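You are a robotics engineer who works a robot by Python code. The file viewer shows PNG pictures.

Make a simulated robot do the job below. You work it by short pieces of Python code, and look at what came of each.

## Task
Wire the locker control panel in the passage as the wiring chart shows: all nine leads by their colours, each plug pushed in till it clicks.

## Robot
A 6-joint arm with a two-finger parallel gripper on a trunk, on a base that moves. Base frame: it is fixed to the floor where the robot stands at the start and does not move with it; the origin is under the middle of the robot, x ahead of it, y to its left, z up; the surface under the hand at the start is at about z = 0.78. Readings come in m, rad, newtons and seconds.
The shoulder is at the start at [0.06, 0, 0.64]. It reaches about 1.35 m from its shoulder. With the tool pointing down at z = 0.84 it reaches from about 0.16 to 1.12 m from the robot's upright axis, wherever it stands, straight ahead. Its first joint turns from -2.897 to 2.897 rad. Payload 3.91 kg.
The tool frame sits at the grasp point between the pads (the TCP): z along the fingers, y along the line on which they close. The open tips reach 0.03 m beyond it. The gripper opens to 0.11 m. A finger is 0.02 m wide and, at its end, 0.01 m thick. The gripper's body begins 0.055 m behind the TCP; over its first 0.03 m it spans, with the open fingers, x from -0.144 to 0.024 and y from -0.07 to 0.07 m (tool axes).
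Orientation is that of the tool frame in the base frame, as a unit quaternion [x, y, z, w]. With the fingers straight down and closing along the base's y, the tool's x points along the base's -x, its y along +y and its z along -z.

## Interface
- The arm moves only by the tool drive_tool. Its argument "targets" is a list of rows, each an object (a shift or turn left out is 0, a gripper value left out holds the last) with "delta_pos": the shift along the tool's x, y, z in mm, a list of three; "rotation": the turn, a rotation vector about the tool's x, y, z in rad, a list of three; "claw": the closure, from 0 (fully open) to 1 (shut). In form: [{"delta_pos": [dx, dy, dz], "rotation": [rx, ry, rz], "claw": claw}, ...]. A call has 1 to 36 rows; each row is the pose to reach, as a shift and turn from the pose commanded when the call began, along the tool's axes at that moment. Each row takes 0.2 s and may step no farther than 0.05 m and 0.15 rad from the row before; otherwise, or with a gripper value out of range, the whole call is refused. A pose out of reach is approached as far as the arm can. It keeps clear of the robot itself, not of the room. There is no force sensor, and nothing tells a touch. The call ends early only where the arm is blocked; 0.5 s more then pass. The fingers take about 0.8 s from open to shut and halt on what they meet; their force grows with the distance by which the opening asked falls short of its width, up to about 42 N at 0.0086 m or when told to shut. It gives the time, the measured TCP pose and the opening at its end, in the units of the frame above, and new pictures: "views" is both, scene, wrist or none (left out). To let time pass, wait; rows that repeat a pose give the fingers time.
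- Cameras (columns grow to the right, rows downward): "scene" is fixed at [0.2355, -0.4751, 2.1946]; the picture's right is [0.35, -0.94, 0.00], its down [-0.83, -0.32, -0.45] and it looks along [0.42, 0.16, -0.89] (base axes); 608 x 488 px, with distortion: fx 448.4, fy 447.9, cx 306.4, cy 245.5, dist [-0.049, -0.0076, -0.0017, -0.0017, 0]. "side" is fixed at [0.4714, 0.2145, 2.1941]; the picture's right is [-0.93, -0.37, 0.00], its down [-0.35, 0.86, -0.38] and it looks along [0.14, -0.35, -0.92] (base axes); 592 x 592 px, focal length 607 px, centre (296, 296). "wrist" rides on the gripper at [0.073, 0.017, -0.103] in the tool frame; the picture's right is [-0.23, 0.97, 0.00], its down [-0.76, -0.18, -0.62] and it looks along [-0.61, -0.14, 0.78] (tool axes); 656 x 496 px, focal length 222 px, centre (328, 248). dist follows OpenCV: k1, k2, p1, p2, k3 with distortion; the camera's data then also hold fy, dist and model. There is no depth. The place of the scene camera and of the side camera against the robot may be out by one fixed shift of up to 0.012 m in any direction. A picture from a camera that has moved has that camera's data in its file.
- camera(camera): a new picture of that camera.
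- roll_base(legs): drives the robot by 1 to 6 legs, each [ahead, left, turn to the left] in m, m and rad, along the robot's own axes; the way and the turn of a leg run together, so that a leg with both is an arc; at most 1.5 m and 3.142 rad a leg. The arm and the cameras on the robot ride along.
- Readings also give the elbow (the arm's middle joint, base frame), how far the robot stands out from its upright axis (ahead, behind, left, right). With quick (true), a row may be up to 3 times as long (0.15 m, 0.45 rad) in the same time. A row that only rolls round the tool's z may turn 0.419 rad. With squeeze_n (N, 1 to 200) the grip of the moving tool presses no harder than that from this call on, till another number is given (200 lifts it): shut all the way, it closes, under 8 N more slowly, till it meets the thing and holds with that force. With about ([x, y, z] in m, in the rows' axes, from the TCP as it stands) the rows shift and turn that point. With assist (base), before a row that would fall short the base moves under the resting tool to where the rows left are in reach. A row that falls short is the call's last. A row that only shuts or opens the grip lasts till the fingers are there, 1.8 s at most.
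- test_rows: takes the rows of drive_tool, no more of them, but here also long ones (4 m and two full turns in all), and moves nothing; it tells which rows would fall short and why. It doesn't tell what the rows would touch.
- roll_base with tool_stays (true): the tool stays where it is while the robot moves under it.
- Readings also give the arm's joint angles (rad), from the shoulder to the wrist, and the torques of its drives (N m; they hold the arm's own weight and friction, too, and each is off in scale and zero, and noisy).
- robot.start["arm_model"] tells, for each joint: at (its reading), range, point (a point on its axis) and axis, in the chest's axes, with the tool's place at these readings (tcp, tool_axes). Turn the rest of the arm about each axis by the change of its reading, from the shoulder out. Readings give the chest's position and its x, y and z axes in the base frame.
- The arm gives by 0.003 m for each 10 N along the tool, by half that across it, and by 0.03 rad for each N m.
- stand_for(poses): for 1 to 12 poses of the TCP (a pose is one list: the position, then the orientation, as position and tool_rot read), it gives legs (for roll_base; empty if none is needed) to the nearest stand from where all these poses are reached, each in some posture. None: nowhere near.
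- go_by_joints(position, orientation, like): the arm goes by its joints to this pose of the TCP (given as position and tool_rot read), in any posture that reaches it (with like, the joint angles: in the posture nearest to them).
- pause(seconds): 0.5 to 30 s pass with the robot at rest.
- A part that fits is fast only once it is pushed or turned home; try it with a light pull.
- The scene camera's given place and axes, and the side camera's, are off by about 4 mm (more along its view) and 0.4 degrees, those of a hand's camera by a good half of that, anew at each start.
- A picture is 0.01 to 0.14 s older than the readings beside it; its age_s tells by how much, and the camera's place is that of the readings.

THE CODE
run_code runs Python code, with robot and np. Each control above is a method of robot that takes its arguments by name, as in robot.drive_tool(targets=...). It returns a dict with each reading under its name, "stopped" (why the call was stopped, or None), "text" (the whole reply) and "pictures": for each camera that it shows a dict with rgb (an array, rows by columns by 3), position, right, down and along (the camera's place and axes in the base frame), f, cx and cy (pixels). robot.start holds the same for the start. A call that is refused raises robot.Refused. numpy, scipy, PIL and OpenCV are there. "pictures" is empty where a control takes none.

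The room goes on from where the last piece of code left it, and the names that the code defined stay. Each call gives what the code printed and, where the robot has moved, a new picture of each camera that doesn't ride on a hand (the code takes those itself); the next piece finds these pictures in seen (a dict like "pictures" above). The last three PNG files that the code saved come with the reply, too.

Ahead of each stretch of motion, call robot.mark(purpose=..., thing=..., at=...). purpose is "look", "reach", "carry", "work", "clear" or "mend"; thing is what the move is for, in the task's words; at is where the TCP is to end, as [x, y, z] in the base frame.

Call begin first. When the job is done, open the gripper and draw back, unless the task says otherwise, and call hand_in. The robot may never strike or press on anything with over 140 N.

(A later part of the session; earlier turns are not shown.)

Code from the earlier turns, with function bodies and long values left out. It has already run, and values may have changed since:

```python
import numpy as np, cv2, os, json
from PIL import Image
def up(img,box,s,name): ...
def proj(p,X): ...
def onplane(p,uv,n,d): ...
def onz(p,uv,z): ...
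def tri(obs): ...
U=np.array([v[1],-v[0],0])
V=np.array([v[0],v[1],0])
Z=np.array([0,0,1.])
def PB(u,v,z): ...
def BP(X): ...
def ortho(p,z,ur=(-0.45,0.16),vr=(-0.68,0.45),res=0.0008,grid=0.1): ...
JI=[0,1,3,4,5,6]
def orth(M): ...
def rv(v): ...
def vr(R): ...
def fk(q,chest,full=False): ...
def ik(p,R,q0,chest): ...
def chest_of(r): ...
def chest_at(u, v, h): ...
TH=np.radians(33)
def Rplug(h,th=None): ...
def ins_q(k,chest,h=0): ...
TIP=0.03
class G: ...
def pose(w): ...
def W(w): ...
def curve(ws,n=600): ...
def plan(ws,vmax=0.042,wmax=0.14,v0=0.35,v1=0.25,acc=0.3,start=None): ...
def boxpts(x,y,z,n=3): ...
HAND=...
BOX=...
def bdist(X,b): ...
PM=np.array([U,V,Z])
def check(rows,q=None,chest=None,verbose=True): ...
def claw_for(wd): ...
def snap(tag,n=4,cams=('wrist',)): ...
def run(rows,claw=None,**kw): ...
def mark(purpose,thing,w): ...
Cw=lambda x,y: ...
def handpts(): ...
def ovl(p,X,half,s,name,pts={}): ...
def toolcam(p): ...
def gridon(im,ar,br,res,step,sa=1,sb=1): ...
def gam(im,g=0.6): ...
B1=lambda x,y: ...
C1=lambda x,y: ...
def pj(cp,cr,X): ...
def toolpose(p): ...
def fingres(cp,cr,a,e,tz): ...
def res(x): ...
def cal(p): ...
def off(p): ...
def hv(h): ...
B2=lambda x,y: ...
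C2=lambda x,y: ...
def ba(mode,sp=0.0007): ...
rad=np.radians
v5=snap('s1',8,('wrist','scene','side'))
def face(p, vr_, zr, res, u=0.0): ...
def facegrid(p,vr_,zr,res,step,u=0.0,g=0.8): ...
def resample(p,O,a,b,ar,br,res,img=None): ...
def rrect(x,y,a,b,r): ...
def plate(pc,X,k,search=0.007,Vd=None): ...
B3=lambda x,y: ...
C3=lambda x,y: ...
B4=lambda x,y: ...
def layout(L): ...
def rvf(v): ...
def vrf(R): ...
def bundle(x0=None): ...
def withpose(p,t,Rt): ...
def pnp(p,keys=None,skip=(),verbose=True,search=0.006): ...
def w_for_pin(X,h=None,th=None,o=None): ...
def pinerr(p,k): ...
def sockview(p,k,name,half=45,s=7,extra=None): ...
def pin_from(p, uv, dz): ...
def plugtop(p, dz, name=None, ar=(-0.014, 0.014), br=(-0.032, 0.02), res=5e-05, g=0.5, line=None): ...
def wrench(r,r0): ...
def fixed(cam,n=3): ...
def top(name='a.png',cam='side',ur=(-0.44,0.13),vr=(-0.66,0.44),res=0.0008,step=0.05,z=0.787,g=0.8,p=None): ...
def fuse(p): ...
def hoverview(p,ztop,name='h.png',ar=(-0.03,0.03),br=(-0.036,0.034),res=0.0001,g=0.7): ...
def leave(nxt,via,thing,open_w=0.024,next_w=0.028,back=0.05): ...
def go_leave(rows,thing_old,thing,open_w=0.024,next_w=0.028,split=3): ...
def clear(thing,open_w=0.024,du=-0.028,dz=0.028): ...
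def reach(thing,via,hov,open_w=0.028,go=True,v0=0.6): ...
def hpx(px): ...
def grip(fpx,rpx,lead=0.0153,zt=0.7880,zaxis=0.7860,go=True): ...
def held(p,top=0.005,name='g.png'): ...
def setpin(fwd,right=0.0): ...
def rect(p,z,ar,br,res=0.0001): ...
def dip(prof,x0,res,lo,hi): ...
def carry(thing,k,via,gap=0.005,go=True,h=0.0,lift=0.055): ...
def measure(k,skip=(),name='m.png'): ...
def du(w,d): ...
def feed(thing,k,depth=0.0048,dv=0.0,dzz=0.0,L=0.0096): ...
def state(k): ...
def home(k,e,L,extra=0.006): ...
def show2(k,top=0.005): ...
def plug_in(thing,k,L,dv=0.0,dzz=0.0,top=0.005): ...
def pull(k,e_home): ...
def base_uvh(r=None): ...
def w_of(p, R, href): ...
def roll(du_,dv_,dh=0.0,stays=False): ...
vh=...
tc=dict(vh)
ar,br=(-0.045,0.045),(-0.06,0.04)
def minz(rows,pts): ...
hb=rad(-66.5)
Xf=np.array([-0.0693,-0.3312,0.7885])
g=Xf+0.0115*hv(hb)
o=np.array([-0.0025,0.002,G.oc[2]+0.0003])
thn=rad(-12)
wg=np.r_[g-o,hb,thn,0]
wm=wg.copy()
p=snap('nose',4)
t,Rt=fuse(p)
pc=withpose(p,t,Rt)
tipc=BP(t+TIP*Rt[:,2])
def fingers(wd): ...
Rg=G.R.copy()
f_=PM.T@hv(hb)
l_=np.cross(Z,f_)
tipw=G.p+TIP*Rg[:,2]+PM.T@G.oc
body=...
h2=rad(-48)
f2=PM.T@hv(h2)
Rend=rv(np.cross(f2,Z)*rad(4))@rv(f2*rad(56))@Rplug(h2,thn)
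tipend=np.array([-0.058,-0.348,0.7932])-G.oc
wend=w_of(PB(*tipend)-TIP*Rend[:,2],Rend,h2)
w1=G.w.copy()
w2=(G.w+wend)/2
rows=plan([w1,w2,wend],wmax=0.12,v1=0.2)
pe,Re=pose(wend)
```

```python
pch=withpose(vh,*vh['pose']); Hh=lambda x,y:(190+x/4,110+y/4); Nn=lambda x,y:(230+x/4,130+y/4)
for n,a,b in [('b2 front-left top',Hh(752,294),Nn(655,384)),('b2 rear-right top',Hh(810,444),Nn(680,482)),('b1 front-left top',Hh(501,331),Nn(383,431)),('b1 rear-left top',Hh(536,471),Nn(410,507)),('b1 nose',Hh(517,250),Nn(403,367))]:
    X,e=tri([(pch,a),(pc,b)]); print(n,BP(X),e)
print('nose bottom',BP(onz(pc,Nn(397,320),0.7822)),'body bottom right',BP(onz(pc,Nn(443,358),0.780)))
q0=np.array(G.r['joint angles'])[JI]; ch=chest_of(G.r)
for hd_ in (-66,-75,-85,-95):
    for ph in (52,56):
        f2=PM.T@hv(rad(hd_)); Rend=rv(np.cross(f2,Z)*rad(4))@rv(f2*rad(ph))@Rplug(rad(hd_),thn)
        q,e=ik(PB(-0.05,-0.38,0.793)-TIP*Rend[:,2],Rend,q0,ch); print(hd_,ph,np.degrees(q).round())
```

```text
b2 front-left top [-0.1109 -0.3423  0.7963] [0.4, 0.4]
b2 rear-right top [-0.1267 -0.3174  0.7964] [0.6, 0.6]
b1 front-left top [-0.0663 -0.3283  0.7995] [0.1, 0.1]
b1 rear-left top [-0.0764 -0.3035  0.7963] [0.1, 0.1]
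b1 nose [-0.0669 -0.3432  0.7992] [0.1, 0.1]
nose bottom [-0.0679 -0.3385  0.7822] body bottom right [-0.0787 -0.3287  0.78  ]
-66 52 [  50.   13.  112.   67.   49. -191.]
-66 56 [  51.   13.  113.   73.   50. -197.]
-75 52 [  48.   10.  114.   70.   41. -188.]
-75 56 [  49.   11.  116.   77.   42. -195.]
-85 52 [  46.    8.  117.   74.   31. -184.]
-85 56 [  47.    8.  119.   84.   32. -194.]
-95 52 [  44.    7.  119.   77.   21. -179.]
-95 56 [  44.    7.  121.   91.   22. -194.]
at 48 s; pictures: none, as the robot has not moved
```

```python
ps,pq=fixed('side'),fixed('scene')
G.dz=-0.0004; setpin(15.3+14,0.0)
def w_for_pin(X,h=None,th=None,o=None,roll_=0.0):
    h=G.L[2] if h is None else h; th=TH if th is None else th; R=pose([0,0,0,h,th,roll_])[1]; t=X-R@G.pin
    return np.r_[BP(t+TIP*R[:,2])-(G.oc if o is None else o),h,th,roll_]
wi=w_for_pin(G.S['ROUTER']+0.014*U,roll_=-np.pi/2); pi_,Ri=pose(wi)
q,e=ik(pi_,Ri,np.radians([5,15,105,-70,70,-130]),chest_of(G.r)); print(np.degrees(q).round(),e); check([wi],q=q)
def wire(p,box,s,pp,RR):
    x0,y0,x1,y1=box; im=np.array(Image.fromarray(gam(p['rgb'],0.7)[y0:y1,x0:x1]).resize(((x1-x0)*s,(y1-y0)*s),Image.LANCZOS))
    for k,v_ in HAND.items():
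        uv=(proj(p,pp+v_@RR.T)-[x0,y0])*s; cv2.polylines(im,[cv2.convexHull(uv.astype(np.int32))],True,(255,255,0),1)
    return im
Image.fromarray(np.hstack([wire(ps,(150,270,320,410),4,pi_,Ri),wire(pq,(220,190,360,330),4,pi_,Ri)])).save('a.png')
for k,v_ in HAND.items():
    X=np.array([BP(x) for x in pi_+v_@Ri.T]); print(k,X.min(0).round(3),X.max(0).round(3))
up(gam(ps['rgb'],0.7),(160,300,300,390),8,'b.png'); up(gam(pq['rgb'],0.7),(235,210,325,320),8,'c.png')
```

```text
[   1.   22.  108.  -96.   83. -139.] 9.481762343333886e-06
1 rows; q end [   1.   22.  108.  -96.   83. -139.] margin [163.  96.  39.  68.  32.  33.] min|q6| 83.0 {('body', 'panel'): 32, ('body', 'table'): 14, ('cam', 'panel'): 0, ('wrist', 'table'): 29, ('arm', 'table'): 9}
copper [-0.219 -0.107  0.849] [-0.145 -0.028  0.939]
body [-0.11  -0.062  0.794] [-0.032  0.02   0.914]
cam [-0.033  0.029  0.854] [0.    0.062 0.891]
wrist [-0.196 -0.009  0.809] [-0.056  0.14   0.899]
at 48 s; pictures: a.png, b.png, c.png
```

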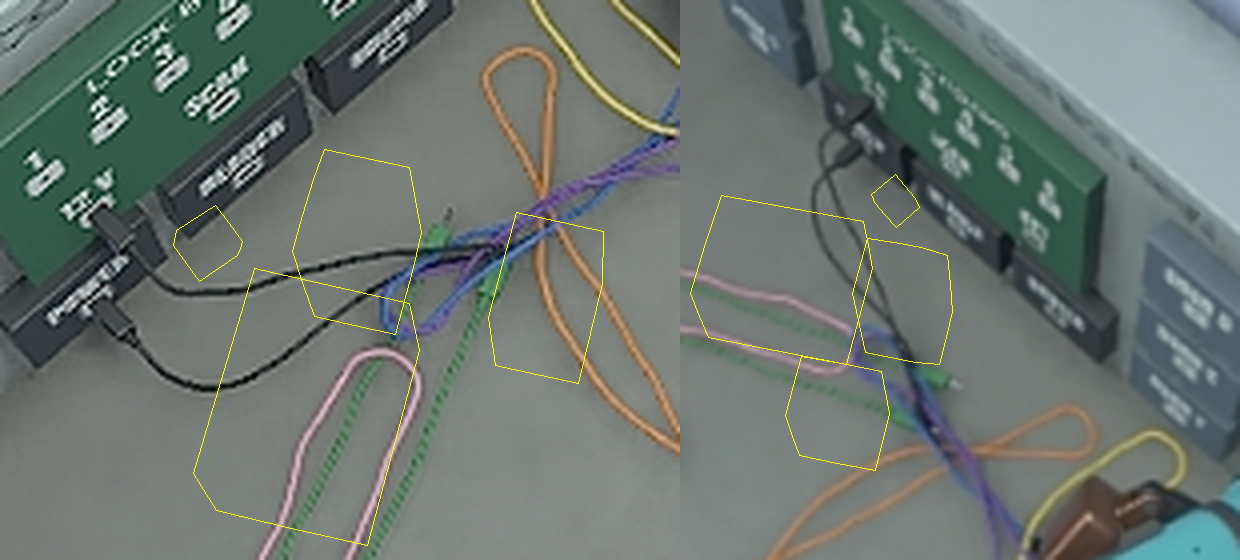

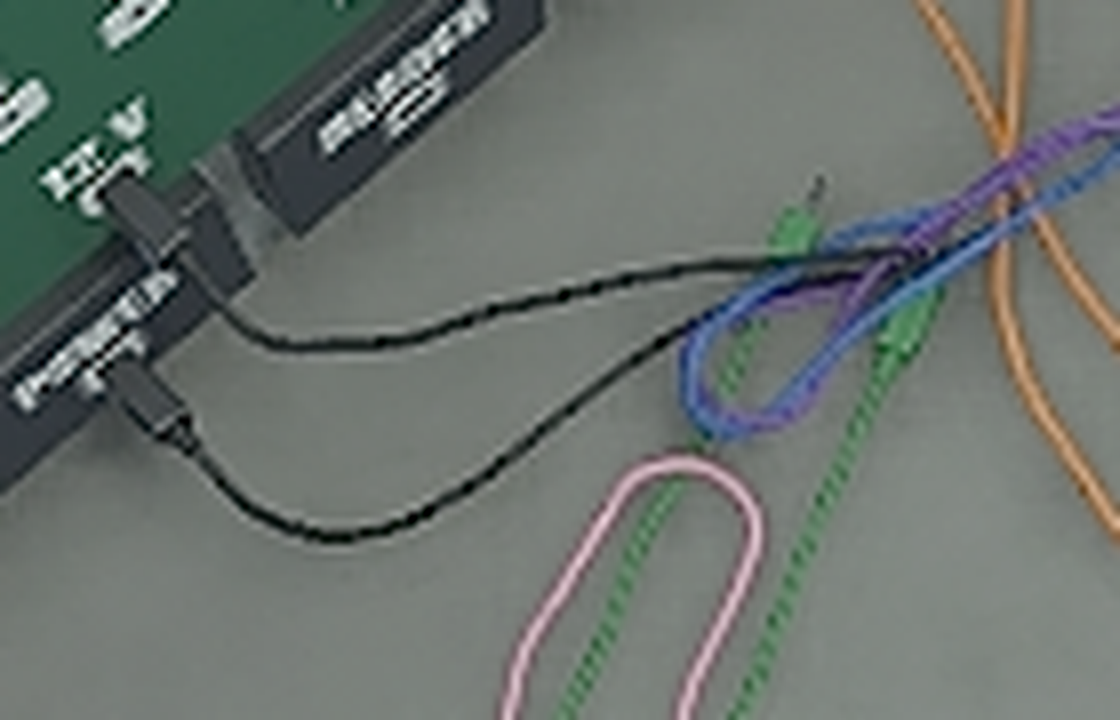

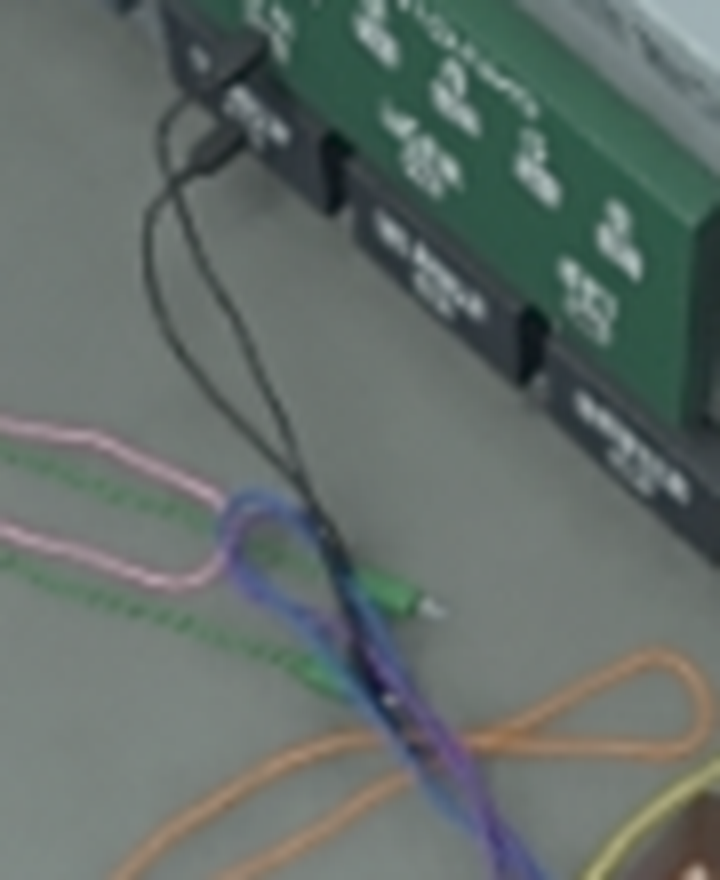

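```python
BOX['panel']=((0.008,0.15),(-0.313,0.31),(0.78,1.172))
Xf=np.array([-0.0722,-0.3308,0.7915]); g=Xf-0.0153*hv(hb); o=np.array([-0.002,0.0016,G.oc[2]])
wg=np.r_[g-o,hb,TH,0]; wm=(G.w+wg)/2; wm[2]+=0.008
rows=plan([wm,wg],v1=0.25); check(rows); print(minz(rows,fingers(0.028)).round(1))
mark('reach','blue lead, first plug',wg)
r=run(rows,claw=claw_for(0.027))
vh=G.vh=snap('pre',6); hoverview(vh,0.7965); pnp(vh)
```

```text
9 rows; q end [ 24.  11. 108. -39.  54. -92.] margin [127.  95.  39. 125.  41.  43.] min|q6| 54.0 {('copper', 'table'): 22, ('body', 'panel'): 17, ('wrist', 'panel'): 32, ('arm', 'panel'): 14}
[ 7.5  9.9 12.3 12.2 11.4 10.   8.2  6.8  6.1]
t 50.4 err mm [-0.   2.7  0.9] mrad [-1.  2. -1.] width 0.0274 q [ 24.  11. 108. -38.  54. -92.]
no plates
at 50 s; pictures: scene, side, h.png
```

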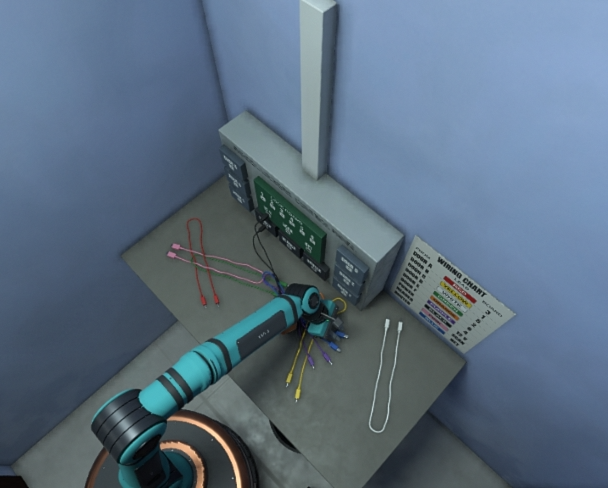

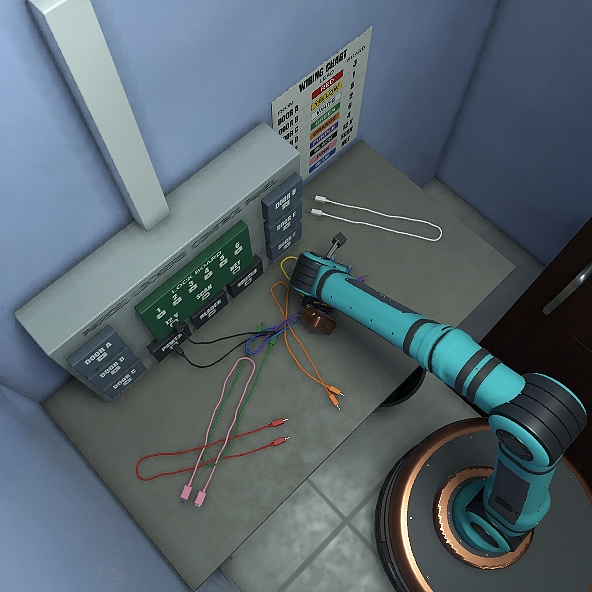

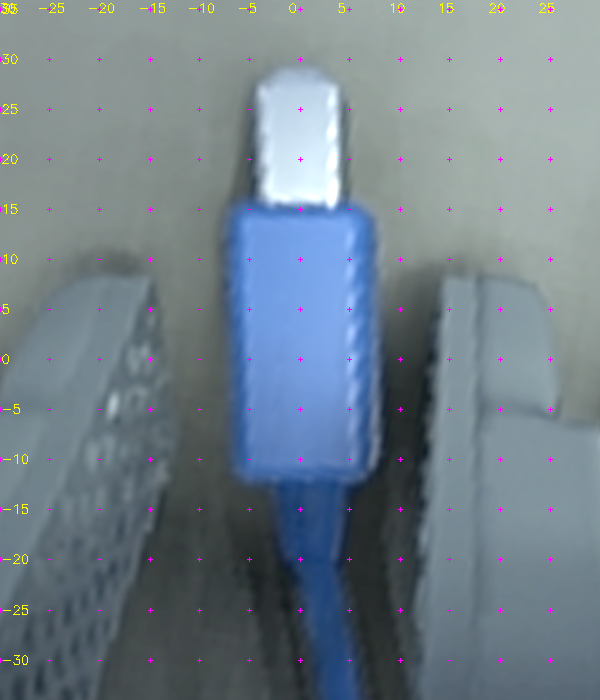

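```python
r_a=run([G.w],claw=1.0,squeeze_n=3); pa=snap('soft',4)
w=G.w.copy(); w[2]-=0.0042
r_b=run([(G.w+w)/2,w]); pb=snap('soft2',4); print(wrench(r_b,r_a))
ims=[]
for p in (pa,pb):
    t,Rt=fuse(p); print(BP(t+TIP*Rt[:,2])); ims.append(plugtop(p,0.7955-BP(t+TIP*Rt[:,2])[2],br=(-0.034,0.022),res=0.00008))
Image.fromarray(np.hstack(ims)).save('g.png')
```

```text
t 51.8 err mm [-1.5  1.2  2.3] mrad [ 0.  9. -5.] width 0.0136 q [ 24.  11. 108. -38.  54. -92.]
t 52.9 err mm [-2.3  2.4  2.2] mrad [ 1.  2. -4.] width 0.0138 q [ 24.  11. 108. -39.  54. -91.]
[ 1.5 -1.1  6. ]
[-0.0778 -0.317   0.7919]
[-0.0779 -0.3166  0.7882]
at 53 s; pictures: scene, side, g.png
```

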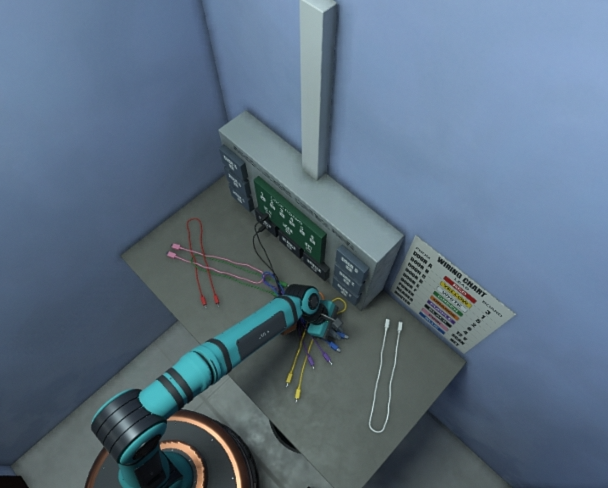

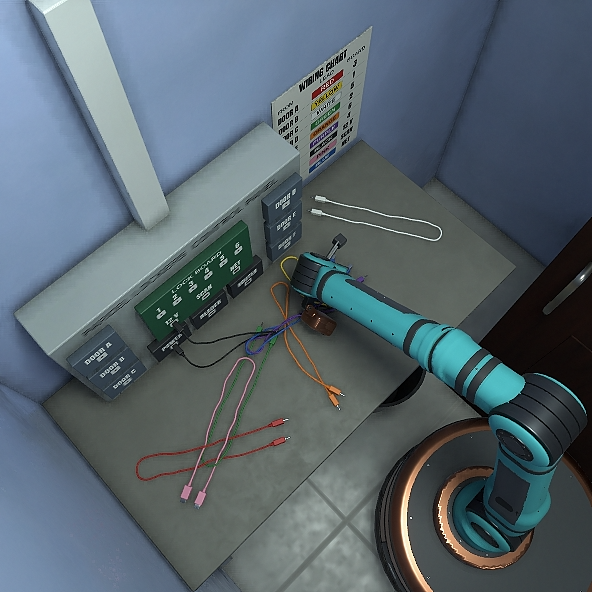

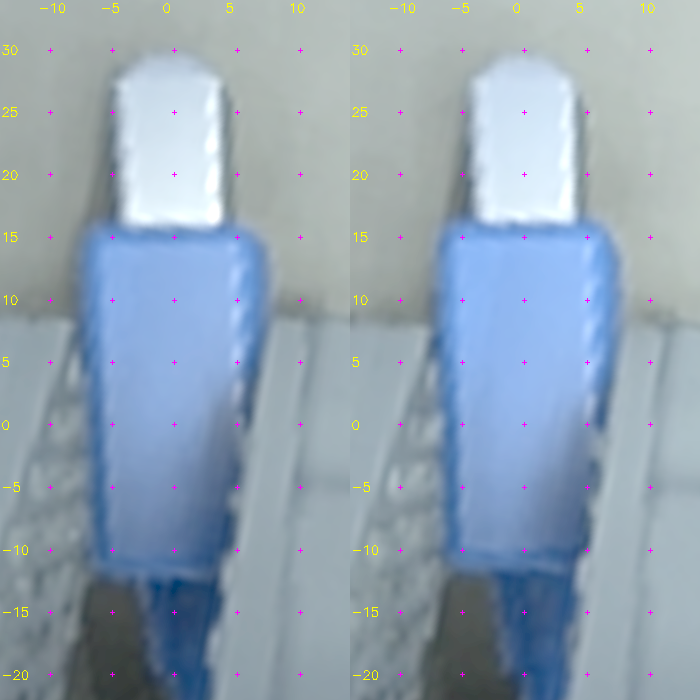

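```python
w=G.w.copy(); w[2]-=0.0011
r_c=run([w]); pc_=snap('soft3',4); print(wrench(r_c,r_a))
r_d=run([w],claw=1.0,squeeze_n=200); vg=G.vg=snap('grip',6); print(wrench(r_d,r_a))
ims=[]
for p in (pc_,vg):
    t,Rt=fuse(p); zt=BP(t+TIP*Rt[:,2]); print(zt); ims.append(plugtop(p,0.7955-0.7875,br=(-0.034,0.022),res=0.00008))
Image.fromarray(np.hstack(ims)).save('g.png')
def edges(p,z,f0=12,f1=-8,ch=lambda im:im[...,2]-im[...,0]):
    pc=dict(p); pc['position']=G.cp; pc['right'],pc['down'],pc['along']=G.cr; Rl=Rplug(0).T
    im=ch(resample(pc,np.array([0,0,TIP])+z*(Rl@Z),-Rl@V,-Rl@U,(-0.012,0.0),(-f0/1000,-f1/1000),0.0001).astype(float)); out=[]
    for a in np.array_split(np.arange(len(im)),4):
        g=cv2.GaussianBlur(np.abs(np.gradient(im[a].mean(0)))[None],(0,0),2)[0]; out.append(round(-12+(g[20:90].argmax()+20.5)*0.1,2))
    return out
for p in (pa,pb,pc_,vg): print(edges(p,0.008))
```

```text
t 53.4 err mm [-1.4  2.2  2.4] mrad [ 1.  1. -2.] width 0.0142 q [ 24.  11. 108. -39.  53. -91.]
[3.  0.8 6.8]
t 54.0 err mm [-1.6  2.   2. ] mrad [ 0. -2. -6.] width 0.0128 q [ 24.  11. 108. -39.  53. -91.]
[ 1.2 -0.   5.6]
[-0.078  -0.3163  0.7874]
[-0.0781 -0.3164  0.7872]
[np.float64(-6.45), np.float64(-6.25), np.float64(-6.05), np.float64(-6.05)]
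[np.float64(-6.65), np.float64(-6.55), np.float64(-6.45), np.float64(-6.35)]
[np.float64(-6.65), np.float64(-6.55), np.float64(-6.45), np.float64(-6.35)]
[np.float64(-6.65), np.float64(-6.45), np.float64(-6.45), np.float64(-6.35)]
at 54 s; pictures: scene, side, g.png
```

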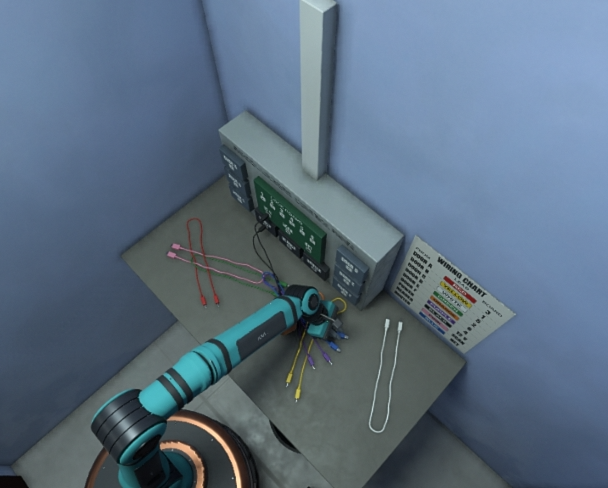

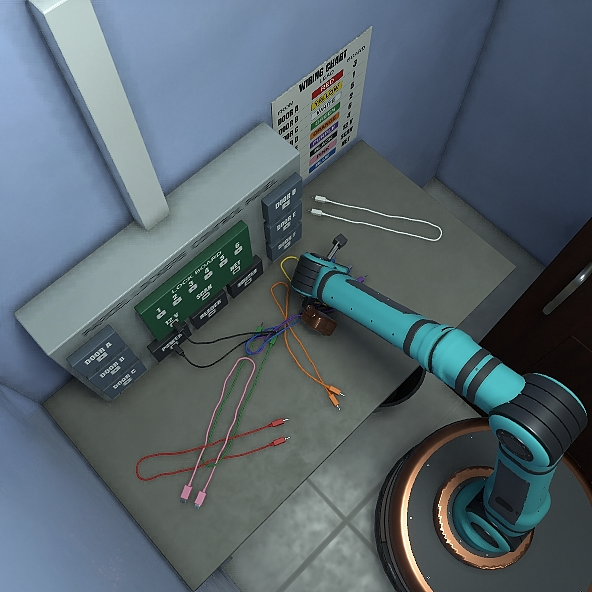

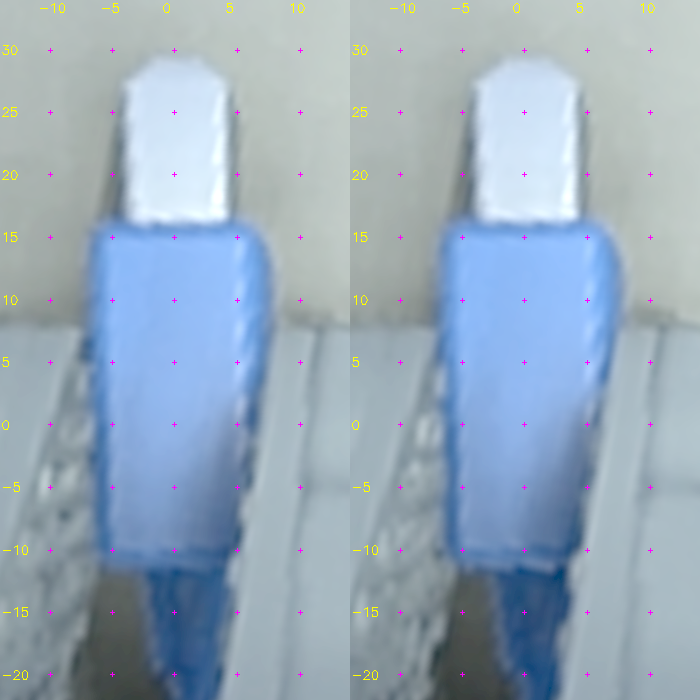

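```python
G.dz=0.0008; setpin(29.6,0.1)
ro=rad(-88.5); ws_=w_for_pin(G.S['NET']-0.008*U,roll_=ro); w1=ws_.copy(); w1[0]-=0.03; w1[2]+=0.012
w0=G.w.copy(); w0[2]+=0.05; w0[0]-=0.01
rows=plan([w0,[-0.115,-0.22,0.93,rad(-35),TH,rad(-25)],[-0.10,-0.12,0.985,rad(-3),TH,rad(-75)],w1,ws_],v1=0.12,acc=0.28); qs,marg,cl=check(rows)
assert marg.min()>0.02 and min(cl.values())>0.003
mark('mend','blue lead, rolled plug: rest it in NET to regrip',ws_); run(rows); vm=measure('NET')
ps=fixed('side'); pq=fixed('scene')
Image.fromarray(np.hstack([np.array(Image.fromarray(gam(ps['rgb'],0.7)[240:390,150:380]).resize((920,600),Image.LANCZOS)),np.array(Image.fromarray(gam(pq['rgb'],0.7)[180:280,230:320]).resize((540,600),Image.LANCZOS))])).save('a.png')
```

```text
19 rows; q end [  -2.   16.  104.  -93.   83. -149.] margin [140.  90.  39.  71.  32.  23.] min|q6| 54.0 {('copper', 'table'): 31, ('cam', 'panel'): 30}
t 58.8 err mm [-0.9  0.8  0.5] mrad [2. 2. 1.] width 0.0128 q [  -2.   15.  104.  -92.   83. -149.]
pnp {'NET': (0.1, np.float64(9.6)), 'ROUTER': (0.11, np.float64(9.5)), '5': (0.1, np.float64(9.7)), '6': (0.09, np.float64(9.7))} px [-0.06 -0.07 -0.01  0.01 -0.    0.06  0.05 -0.03] d [ 1.1  1.9 -1.2] [ 0.8 -2.8  2.9] true-cmd [-0.4  2.7 -0.3] [3.2 2.8 0.5]
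pin - socket (u,v,z) mm [-7.1   1.48 -1.88] tool turn mrad [-1541.4     1.1     2.5]
face at 36.7
at 59 s; pictures: scene, side, m.png, a.png
```

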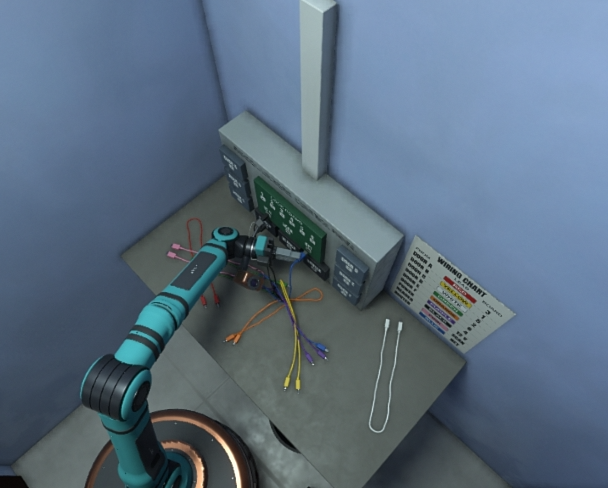

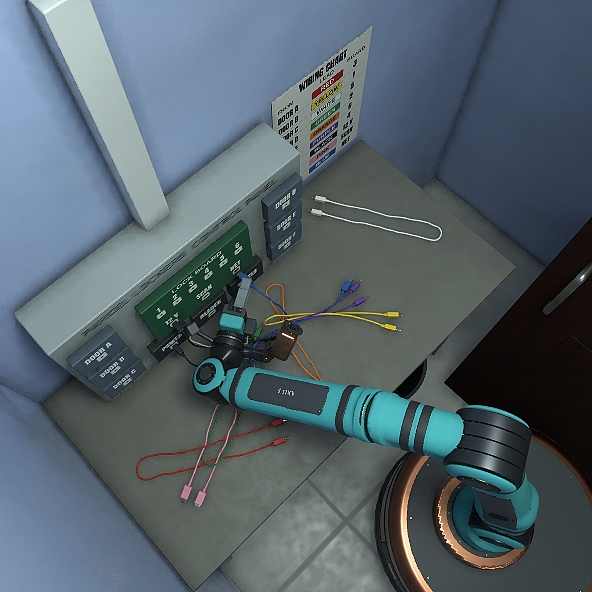

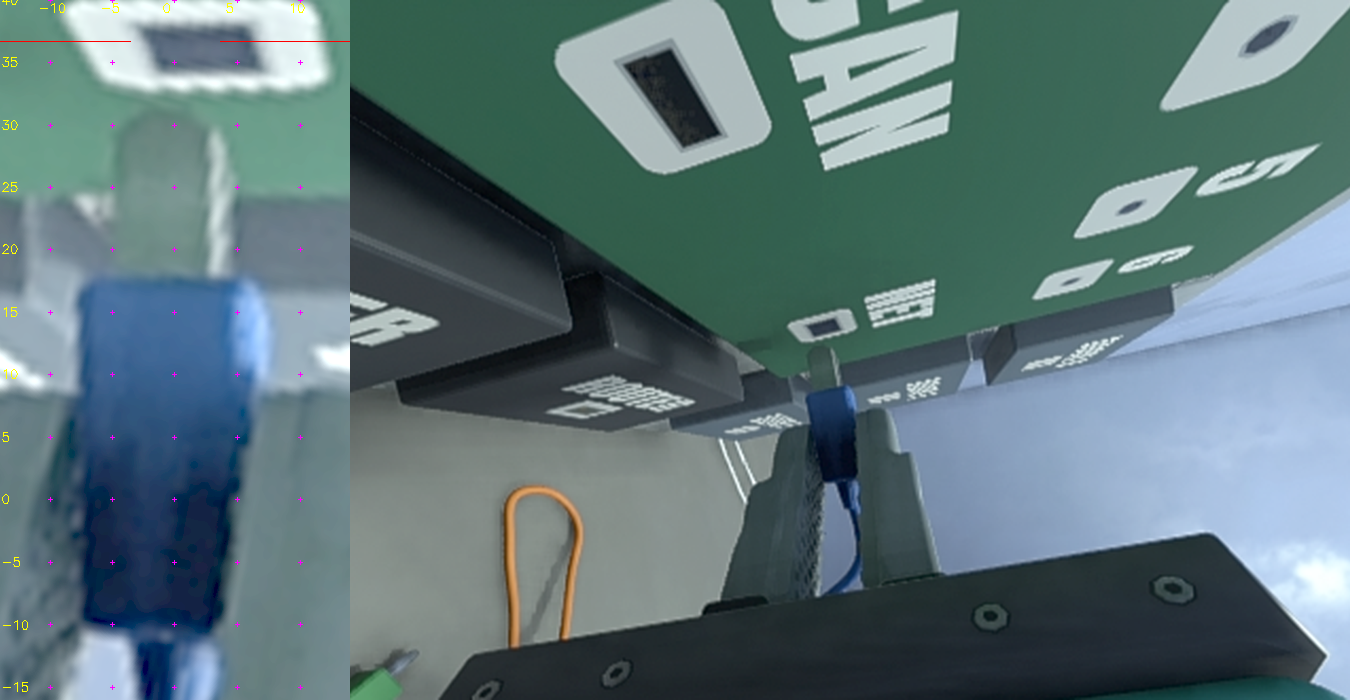

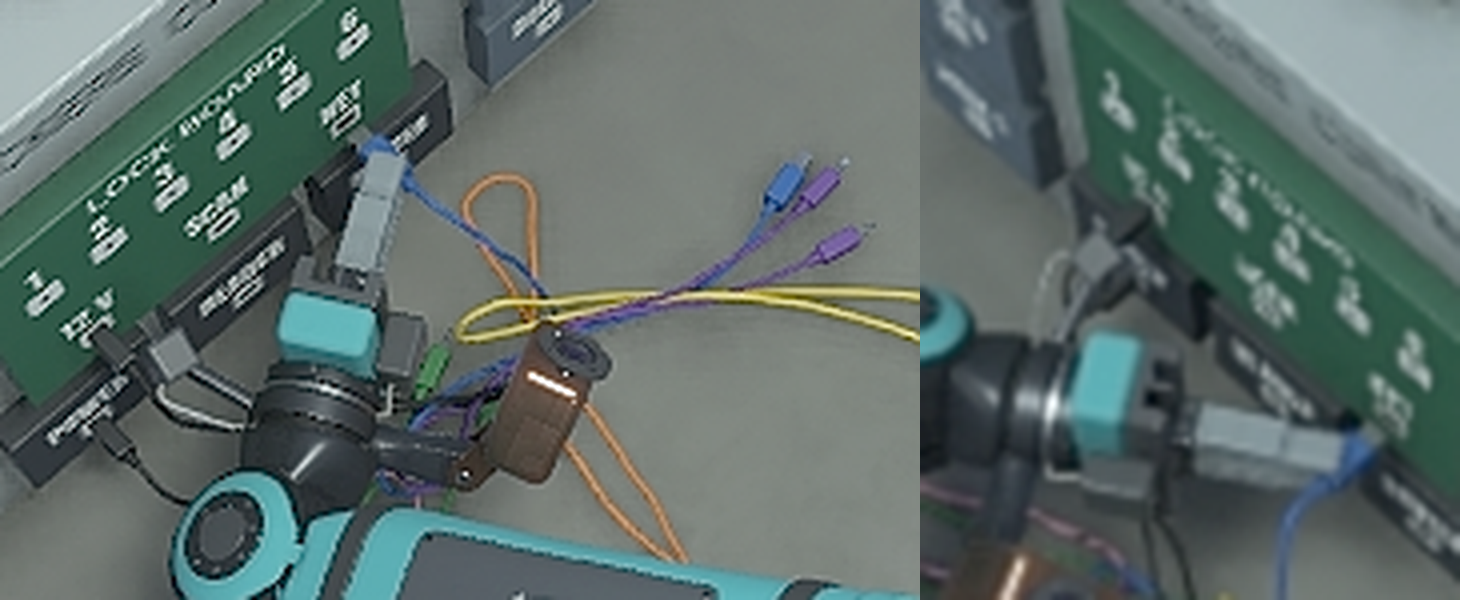

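```python
def feed(thing,k,depth=0.0048,dv=0.0,dzz=0.0,L=0.0096,purpose='work'):
    e=G.e; w0=G.w.copy(); G.r0=G.vm['r']; w0[1]-=e[1]-dv; w0[2]-=e[2]-dzz; G.wmouth=du(w0,-e[0])
    mark(purpose,thing,du(G.wmouth,L))
    rows=[du(G.wmouth,d) for d in (e[0]*0.6,min(-0.0012,e[0]*0.25),0.0003,depth*0.55,depth)]
    r=run(rows); return state(k)
e=feed('blue lead, rolled plug: rest it in NET to regrip','NET',depth=0.0052,L=0.008,purpose='mend')
if e[0]>0.0025:
    w=G.w.copy(); w[1]+=np.clip(G.F[1]*0.00018,-0.0007,0.0007); w[2]+=np.clip(G.F[2]*0.00012,-0.0006,0.0006)
    run([du(w,0.0022),du(w,0.0042)]); e=state('NET')
Image.fromarray(plugtop(G.vs,G.dz+0.006,br=(-0.04,0.016),res=0.00008,line='NET')).save('m.png')
```

```text
t 60.2 err mm [-2.8  3.4  1. ] mrad [ 3.  6. -8.] width 0.0128 q [  -1.   16.  103.  -92.   83. -150.]
pin - socket (u,v,z) mm [3.93 0.78 0.32] tool turn mrad [-1542.7     6.8    -2.5]
   force [-4.2 -1.7  0.1] ['SCAN', '4', '5', '6']
t 61.0 err mm [-4.1  4.2  0.8] mrad [ 3.  5. -4.] width 0.0128 q [  -1.   17.  103.  -92.   83. -150.]
pin - socket (u,v,z) mm [6.83 0.64 0.33] tool turn mrad [-1542.2     4.8    -1. ]
   force [-6.2 -0.4 -0.1] ['SCAN', '4', '5', '6']
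face at 22.75
at 61 s; pictures: scene, side, m.png
```

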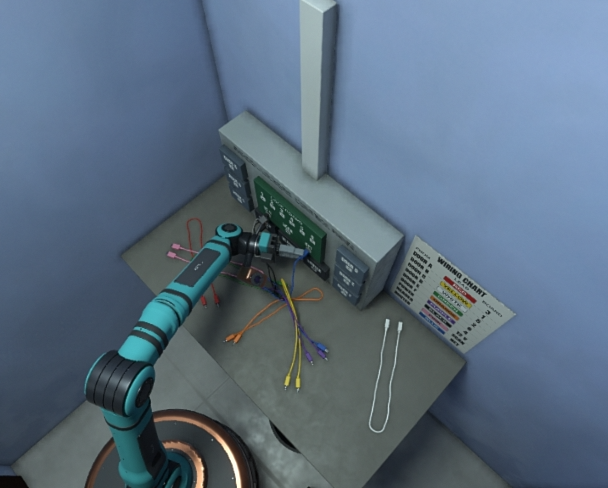

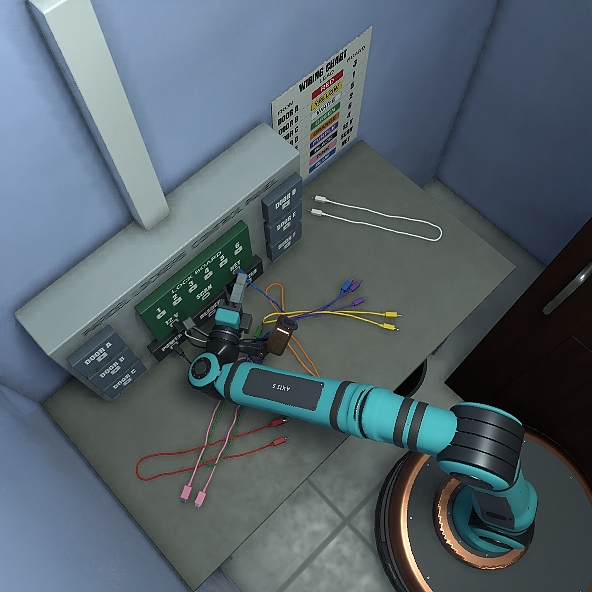

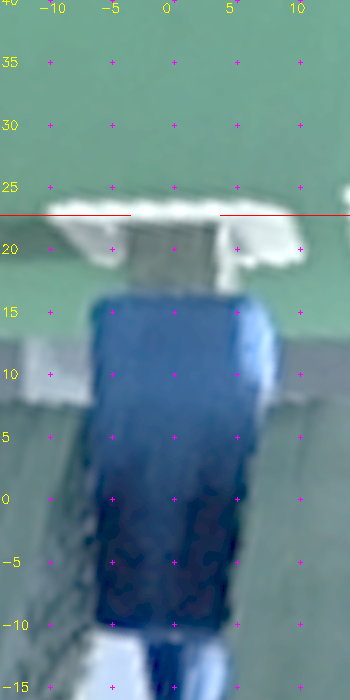

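```python
run([du(G.w,0.002)]); e=state('NET'); dep=e[0]
Xb=G.S['NET']+(dep-0.0133)*U     # the plug's shoulder
tipT=BP(Xb)+[-0.0155,0,0]; o=np.array([-0.001,0.0022,0.0005])
wend=np.r_[tipT-o,G.L[2],TH,0.0]; w0=du(G.w,-0.002)
rows=plan([wend],start=w0,v0=0.4,v1=0.3); qs,marg,cl=check(rows)
assert marg.min()>0.02 and min(cl.values())>0.003 and 0.0075<dep<0.0105
r=run(np.vstack([[w0],[w0],rows]),claw=[1.0]+[claw_for(0.030)]*(len(rows)+1))
p=snap('regrip',6); t,Rt=pnp(p,skip=('NET',)); print('tip - target',(BP(t+TIP*Rt[:,2])-tipT)*1000)
Image.fromarray(np.hstack([plugtop(p,0.0065,br=(-0.034,0.022),ar=(-0.02,0.02),res=0.00008,line='NET')])).save('m.png')
```

```text
t 61.5 err mm [-3.6  3.3  1.3] mrad [ 1.  4. -6.] width 0.0128 q [  -1.   17.  102.  -92.   83. -150.]
pin - socket (u,v,z) mm [7.86 0.59 0.36] tool turn mrad [-1542.7     6.9    -2.8]
   force [-9.6  0.2 -0.2] ['SCAN', '4', '5', '6']
14 rows; q end [  15.    7.   95.   -7.   46. -167.] margin [149.  91.  45.  73.  34.   5.] min|q6| 46.0 {('cam', 'panel'): 13}
t 65.4 err mm [0.4 0.8 0.1] mrad [-1.  7. -8.] width 0.0301 q [  14.    6.   95.   -7.   46. -167.]
pnp {'E': (0.12, np.float64(9.9)), 'SCAN': (0.16, np.float64(10.1)), '4': (0.11, np.float64(9.8)), '5': (0.11, np.float64(9.8)), '6': (0.16, np.float64(9.7))} px [ 0.01  0.04 -0.35 -0.06  0.19  0.05 -0.14  0.08  0.05 -0.17] d [ 1.2 -0.5  0.1] [ 1.7 -1.8  0.4] true-cmd [1.  0.2 0.7] [ 2.9  6.8 -5.6]
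tip - target [ 1.8301 -1.9979  0.0431]
face at 19.07
at 65 s; pictures: scene, side, m.png
```

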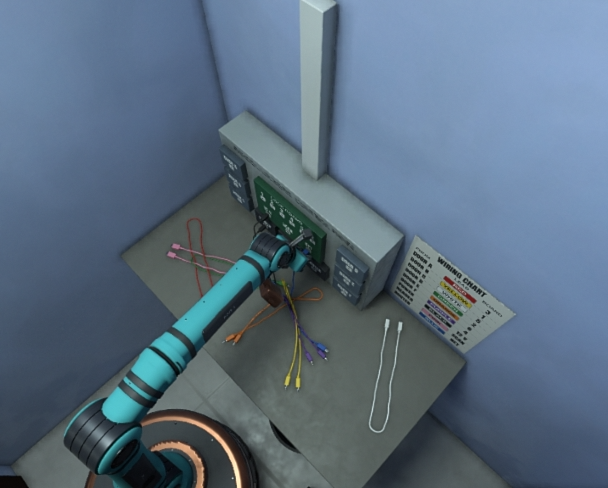

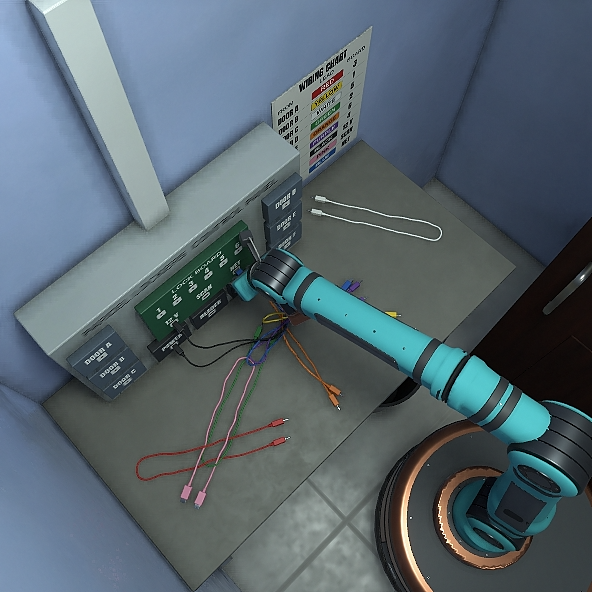

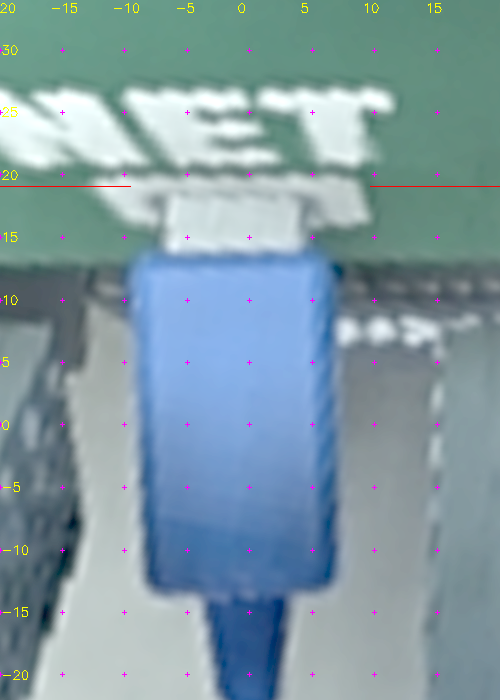

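```python
def edge2(p,z,f0,f1,lo,hi,ch,n=4):
    pc=dict(p); pc['position']=G.cp; pc['right'],pc['down'],pc['along']=G.cr; Rl=Rplug(0).T
    im=ch(resample(pc,np.array([0,0,TIP])+z*(Rl@Z),-Rl@V,-Rl@U,(lo/1000,hi/1000),(-f0/1000,-f1/1000),0.00005).astype(float)); out=[];fs=[]
    for a in np.array_split(np.arange(len(im)),n):
        pr=im[a].mean(0); a0,a1=pr[:8].mean(),pr[-8:].mean(); fr=np.clip((pr-a1)/(a0-a1),0,1); out.append(lo+fr.sum()*0.05); fs.append(f0-a.mean()*0.05)
    return np.round(out,2),round(np.polyfit(fs,out,1)[0]*1000,1)
p16=snap('regrip',16)
chb=lambda im:(im[...,2]-im[...,0])/(im.sum(2)+20)
print(edge2(p16,0.0065,8,-11,-10.8,-6.8,chb),edge2(p16,0.0065,5,-11,5.2,9.2,chb))
print('flat on table',edge2(vg,0.008,13,-8,-8.5,-4.5,chb))
ps=fixed('side'); pq=fixed('scene')
ovl(pq,G.S['NET']-0.02*U,25,14,'a.png',{'s':G.S['NET'],'t':G.S['NET']-0.0325*U,'r':G.S['NET']-0.042*U})
Image.fromarray(plugtop(p16,0.0065,br=(-0.024,0.045),ar=(-0.02,0.02),res=0.00008,g=0.8)).save('m.png')
```

```text
(array([-9.41, -9.15, -8.88, -8.58]), np.float64(-58.1)) (array([7.03, 7.13, 7.09, 7.08]), np.float64(-2.9))
flat on table (array([-7.15, -7.06, -6.87, -6.81]), np.float64(-22.7))
at 65 s; pictures: a.png, m.png
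```

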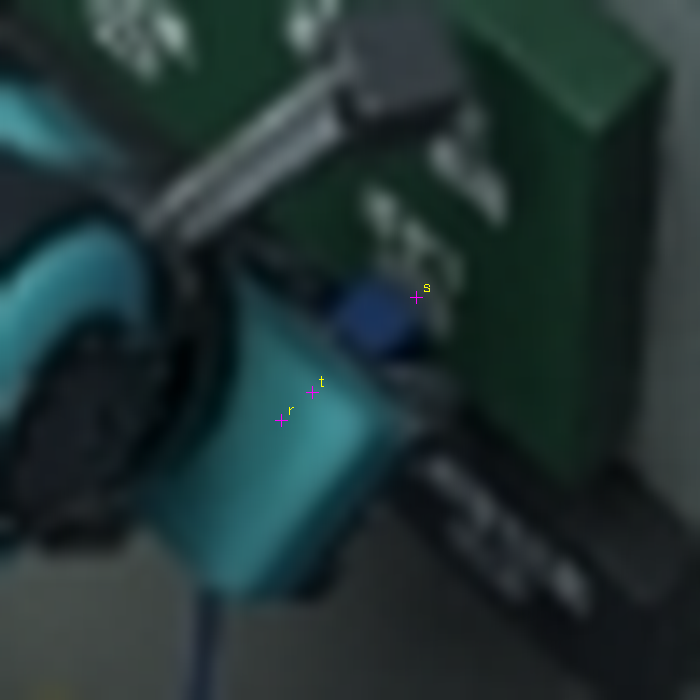

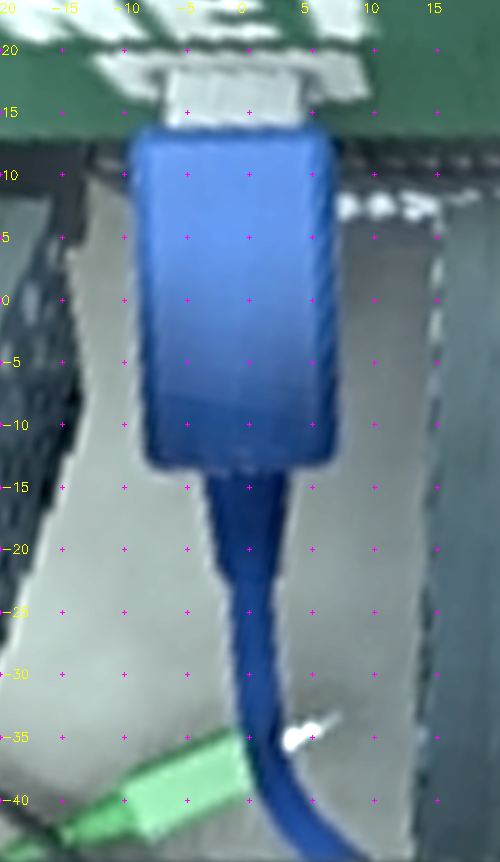

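```python
w=G.w.copy(); w[0]-=0.0016; w[1]+=0.0009; w[2]-=0.0008; w[4]=TH+rad(3.2)
mark('mend','blue lead, regrip the plug from above',w)
r=run([w,w],claw=[G.claw,1.0]); vg=G.vg=snap('regrip2',8); t,Rt=pnp(vg,skip=('NET',)); print(wrench(r,p['r']))
Xp=G.S['NET']+dep*(U+0.05*Z); G.pin=Rt.T@(Xp-t); lv=Rplug(0)@(G.pin-[0,0,TIP]); print('pin level frame',PM@lv*1000); G.dz=lv[2]
Image.fromarray(plugtop(vg,G.dz+0.0065,br=(-0.03,0.02),res=0.00008,line='NET')).save('m.png'); print(edge2(vg,G.dz+0.0065,13,-8,-10,-6,chb))
```

```text
t 66.7 err mm [ 0.3  0.8 -0.6] mrad [ 2. 15. -4.] width 0.0148 q [  14.    5.   97.   -8.   43. -166.]
pnp {'SCAN': (0.12, np.float64(9.9)), '4': (0.1, np.float64(9.7)), '5': (0.1, np.float64(9.7)), '6': (0.15, np.float64(9.6))} px [-0.09 -0.04  0.07  0.01 -0.1   0.04  0.06 -0.03] d [ 0.6 -0.8  0.8] [ 1.6 -4.1  0. ] true-cmd [0.6 0.3 0.3] [ 2.9 12.  -1. ]
[-1.6  0.1 -5.2]
pin level frame [29.0954  0.9569  0.3506]
face at 21.51
(array([-8.89, -8.68, -8.57, -8.65]), np.float64(-15.9))
at 67 s; pictures: scene, side, m.png
```

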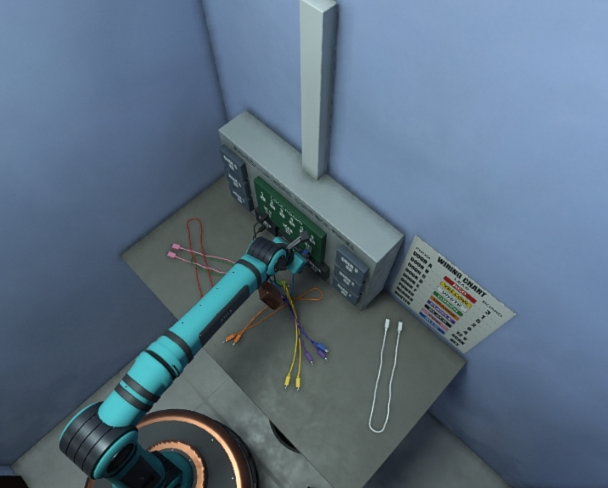

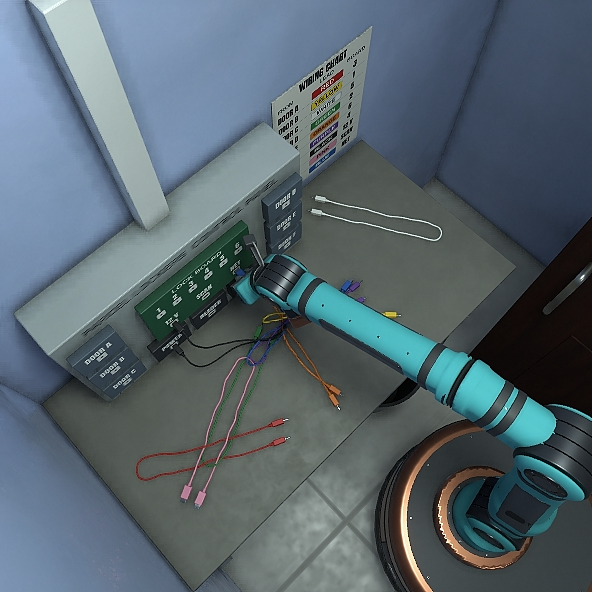

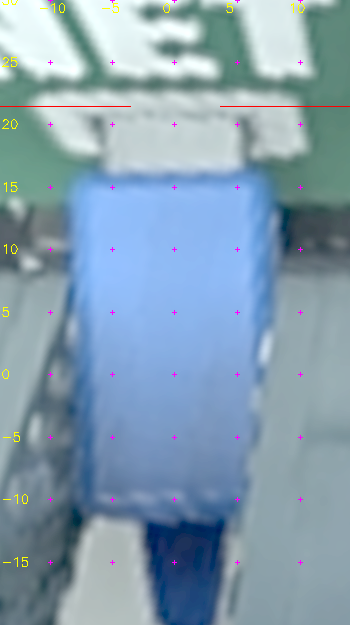

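```python
setpin(29.3,-0.3)
ws_=w_for_pin(G.S['ROUTER']-0.006*U); w1=ws_.copy(); w1[0]-=0.02; w1[2]+=0.004
wa=du(G.w,-0.013); wb=du(G.w,-0.032); wb[2]-=0.004
rows=np.vstack([[du(G.w,-0.004),du(G.w,-0.009),wa],plan([wb,w1,ws_],start=wa,v0=0.25,v1=0.12,acc=0.28)]); qs,marg,cl=check(rows)
assert marg.min()>0.02 and min(cl.values())>0.003
mark('carry','blue lead, first plug to ROUTER',ws_); run(rows); vm=measure('ROUTER'); print(edge2(vm,G.dz+0.0065,13,-8,-10,-6,chb))
```

```text
10 rows; q end [  17.    7.  106.   -7.   34. -168.] margin [147.  87.  40. 155.  74.   4.] min|q6| 34.0 {('cam', 'panel'): 28}
t 69.7 err mm [-0.1  1.7  2.1] mrad [ 3.  2. -1.] width 0.0147 q [  17.    7.  106.   -7.   35. -168.]
pnp {'F': (0.09, np.float64(9.9)), 'READER': (0.11, np.float64(10.0)), 'ROUTER': (0.14, np.float64(10.2))} px [ 0.01  0.01  0.03  0.01 -0.04 -0.04] d [ 1.4 -0.8 -0. ] [-2.3 -0.6 -1. ] true-cmd [1.  0.7 2.4] [ 2.9  4.9 -1.7]
pin - socket (u,v,z) mm [-3.8  -0.6   0.76] tool turn mrad [ 2.9  4.9 -1.7]
face at 33.1
(array([-8.37, -8.64, -8.67, -8.57]), np.float64(12.5))
at 70 s; pictures: scene, side, m.png
```

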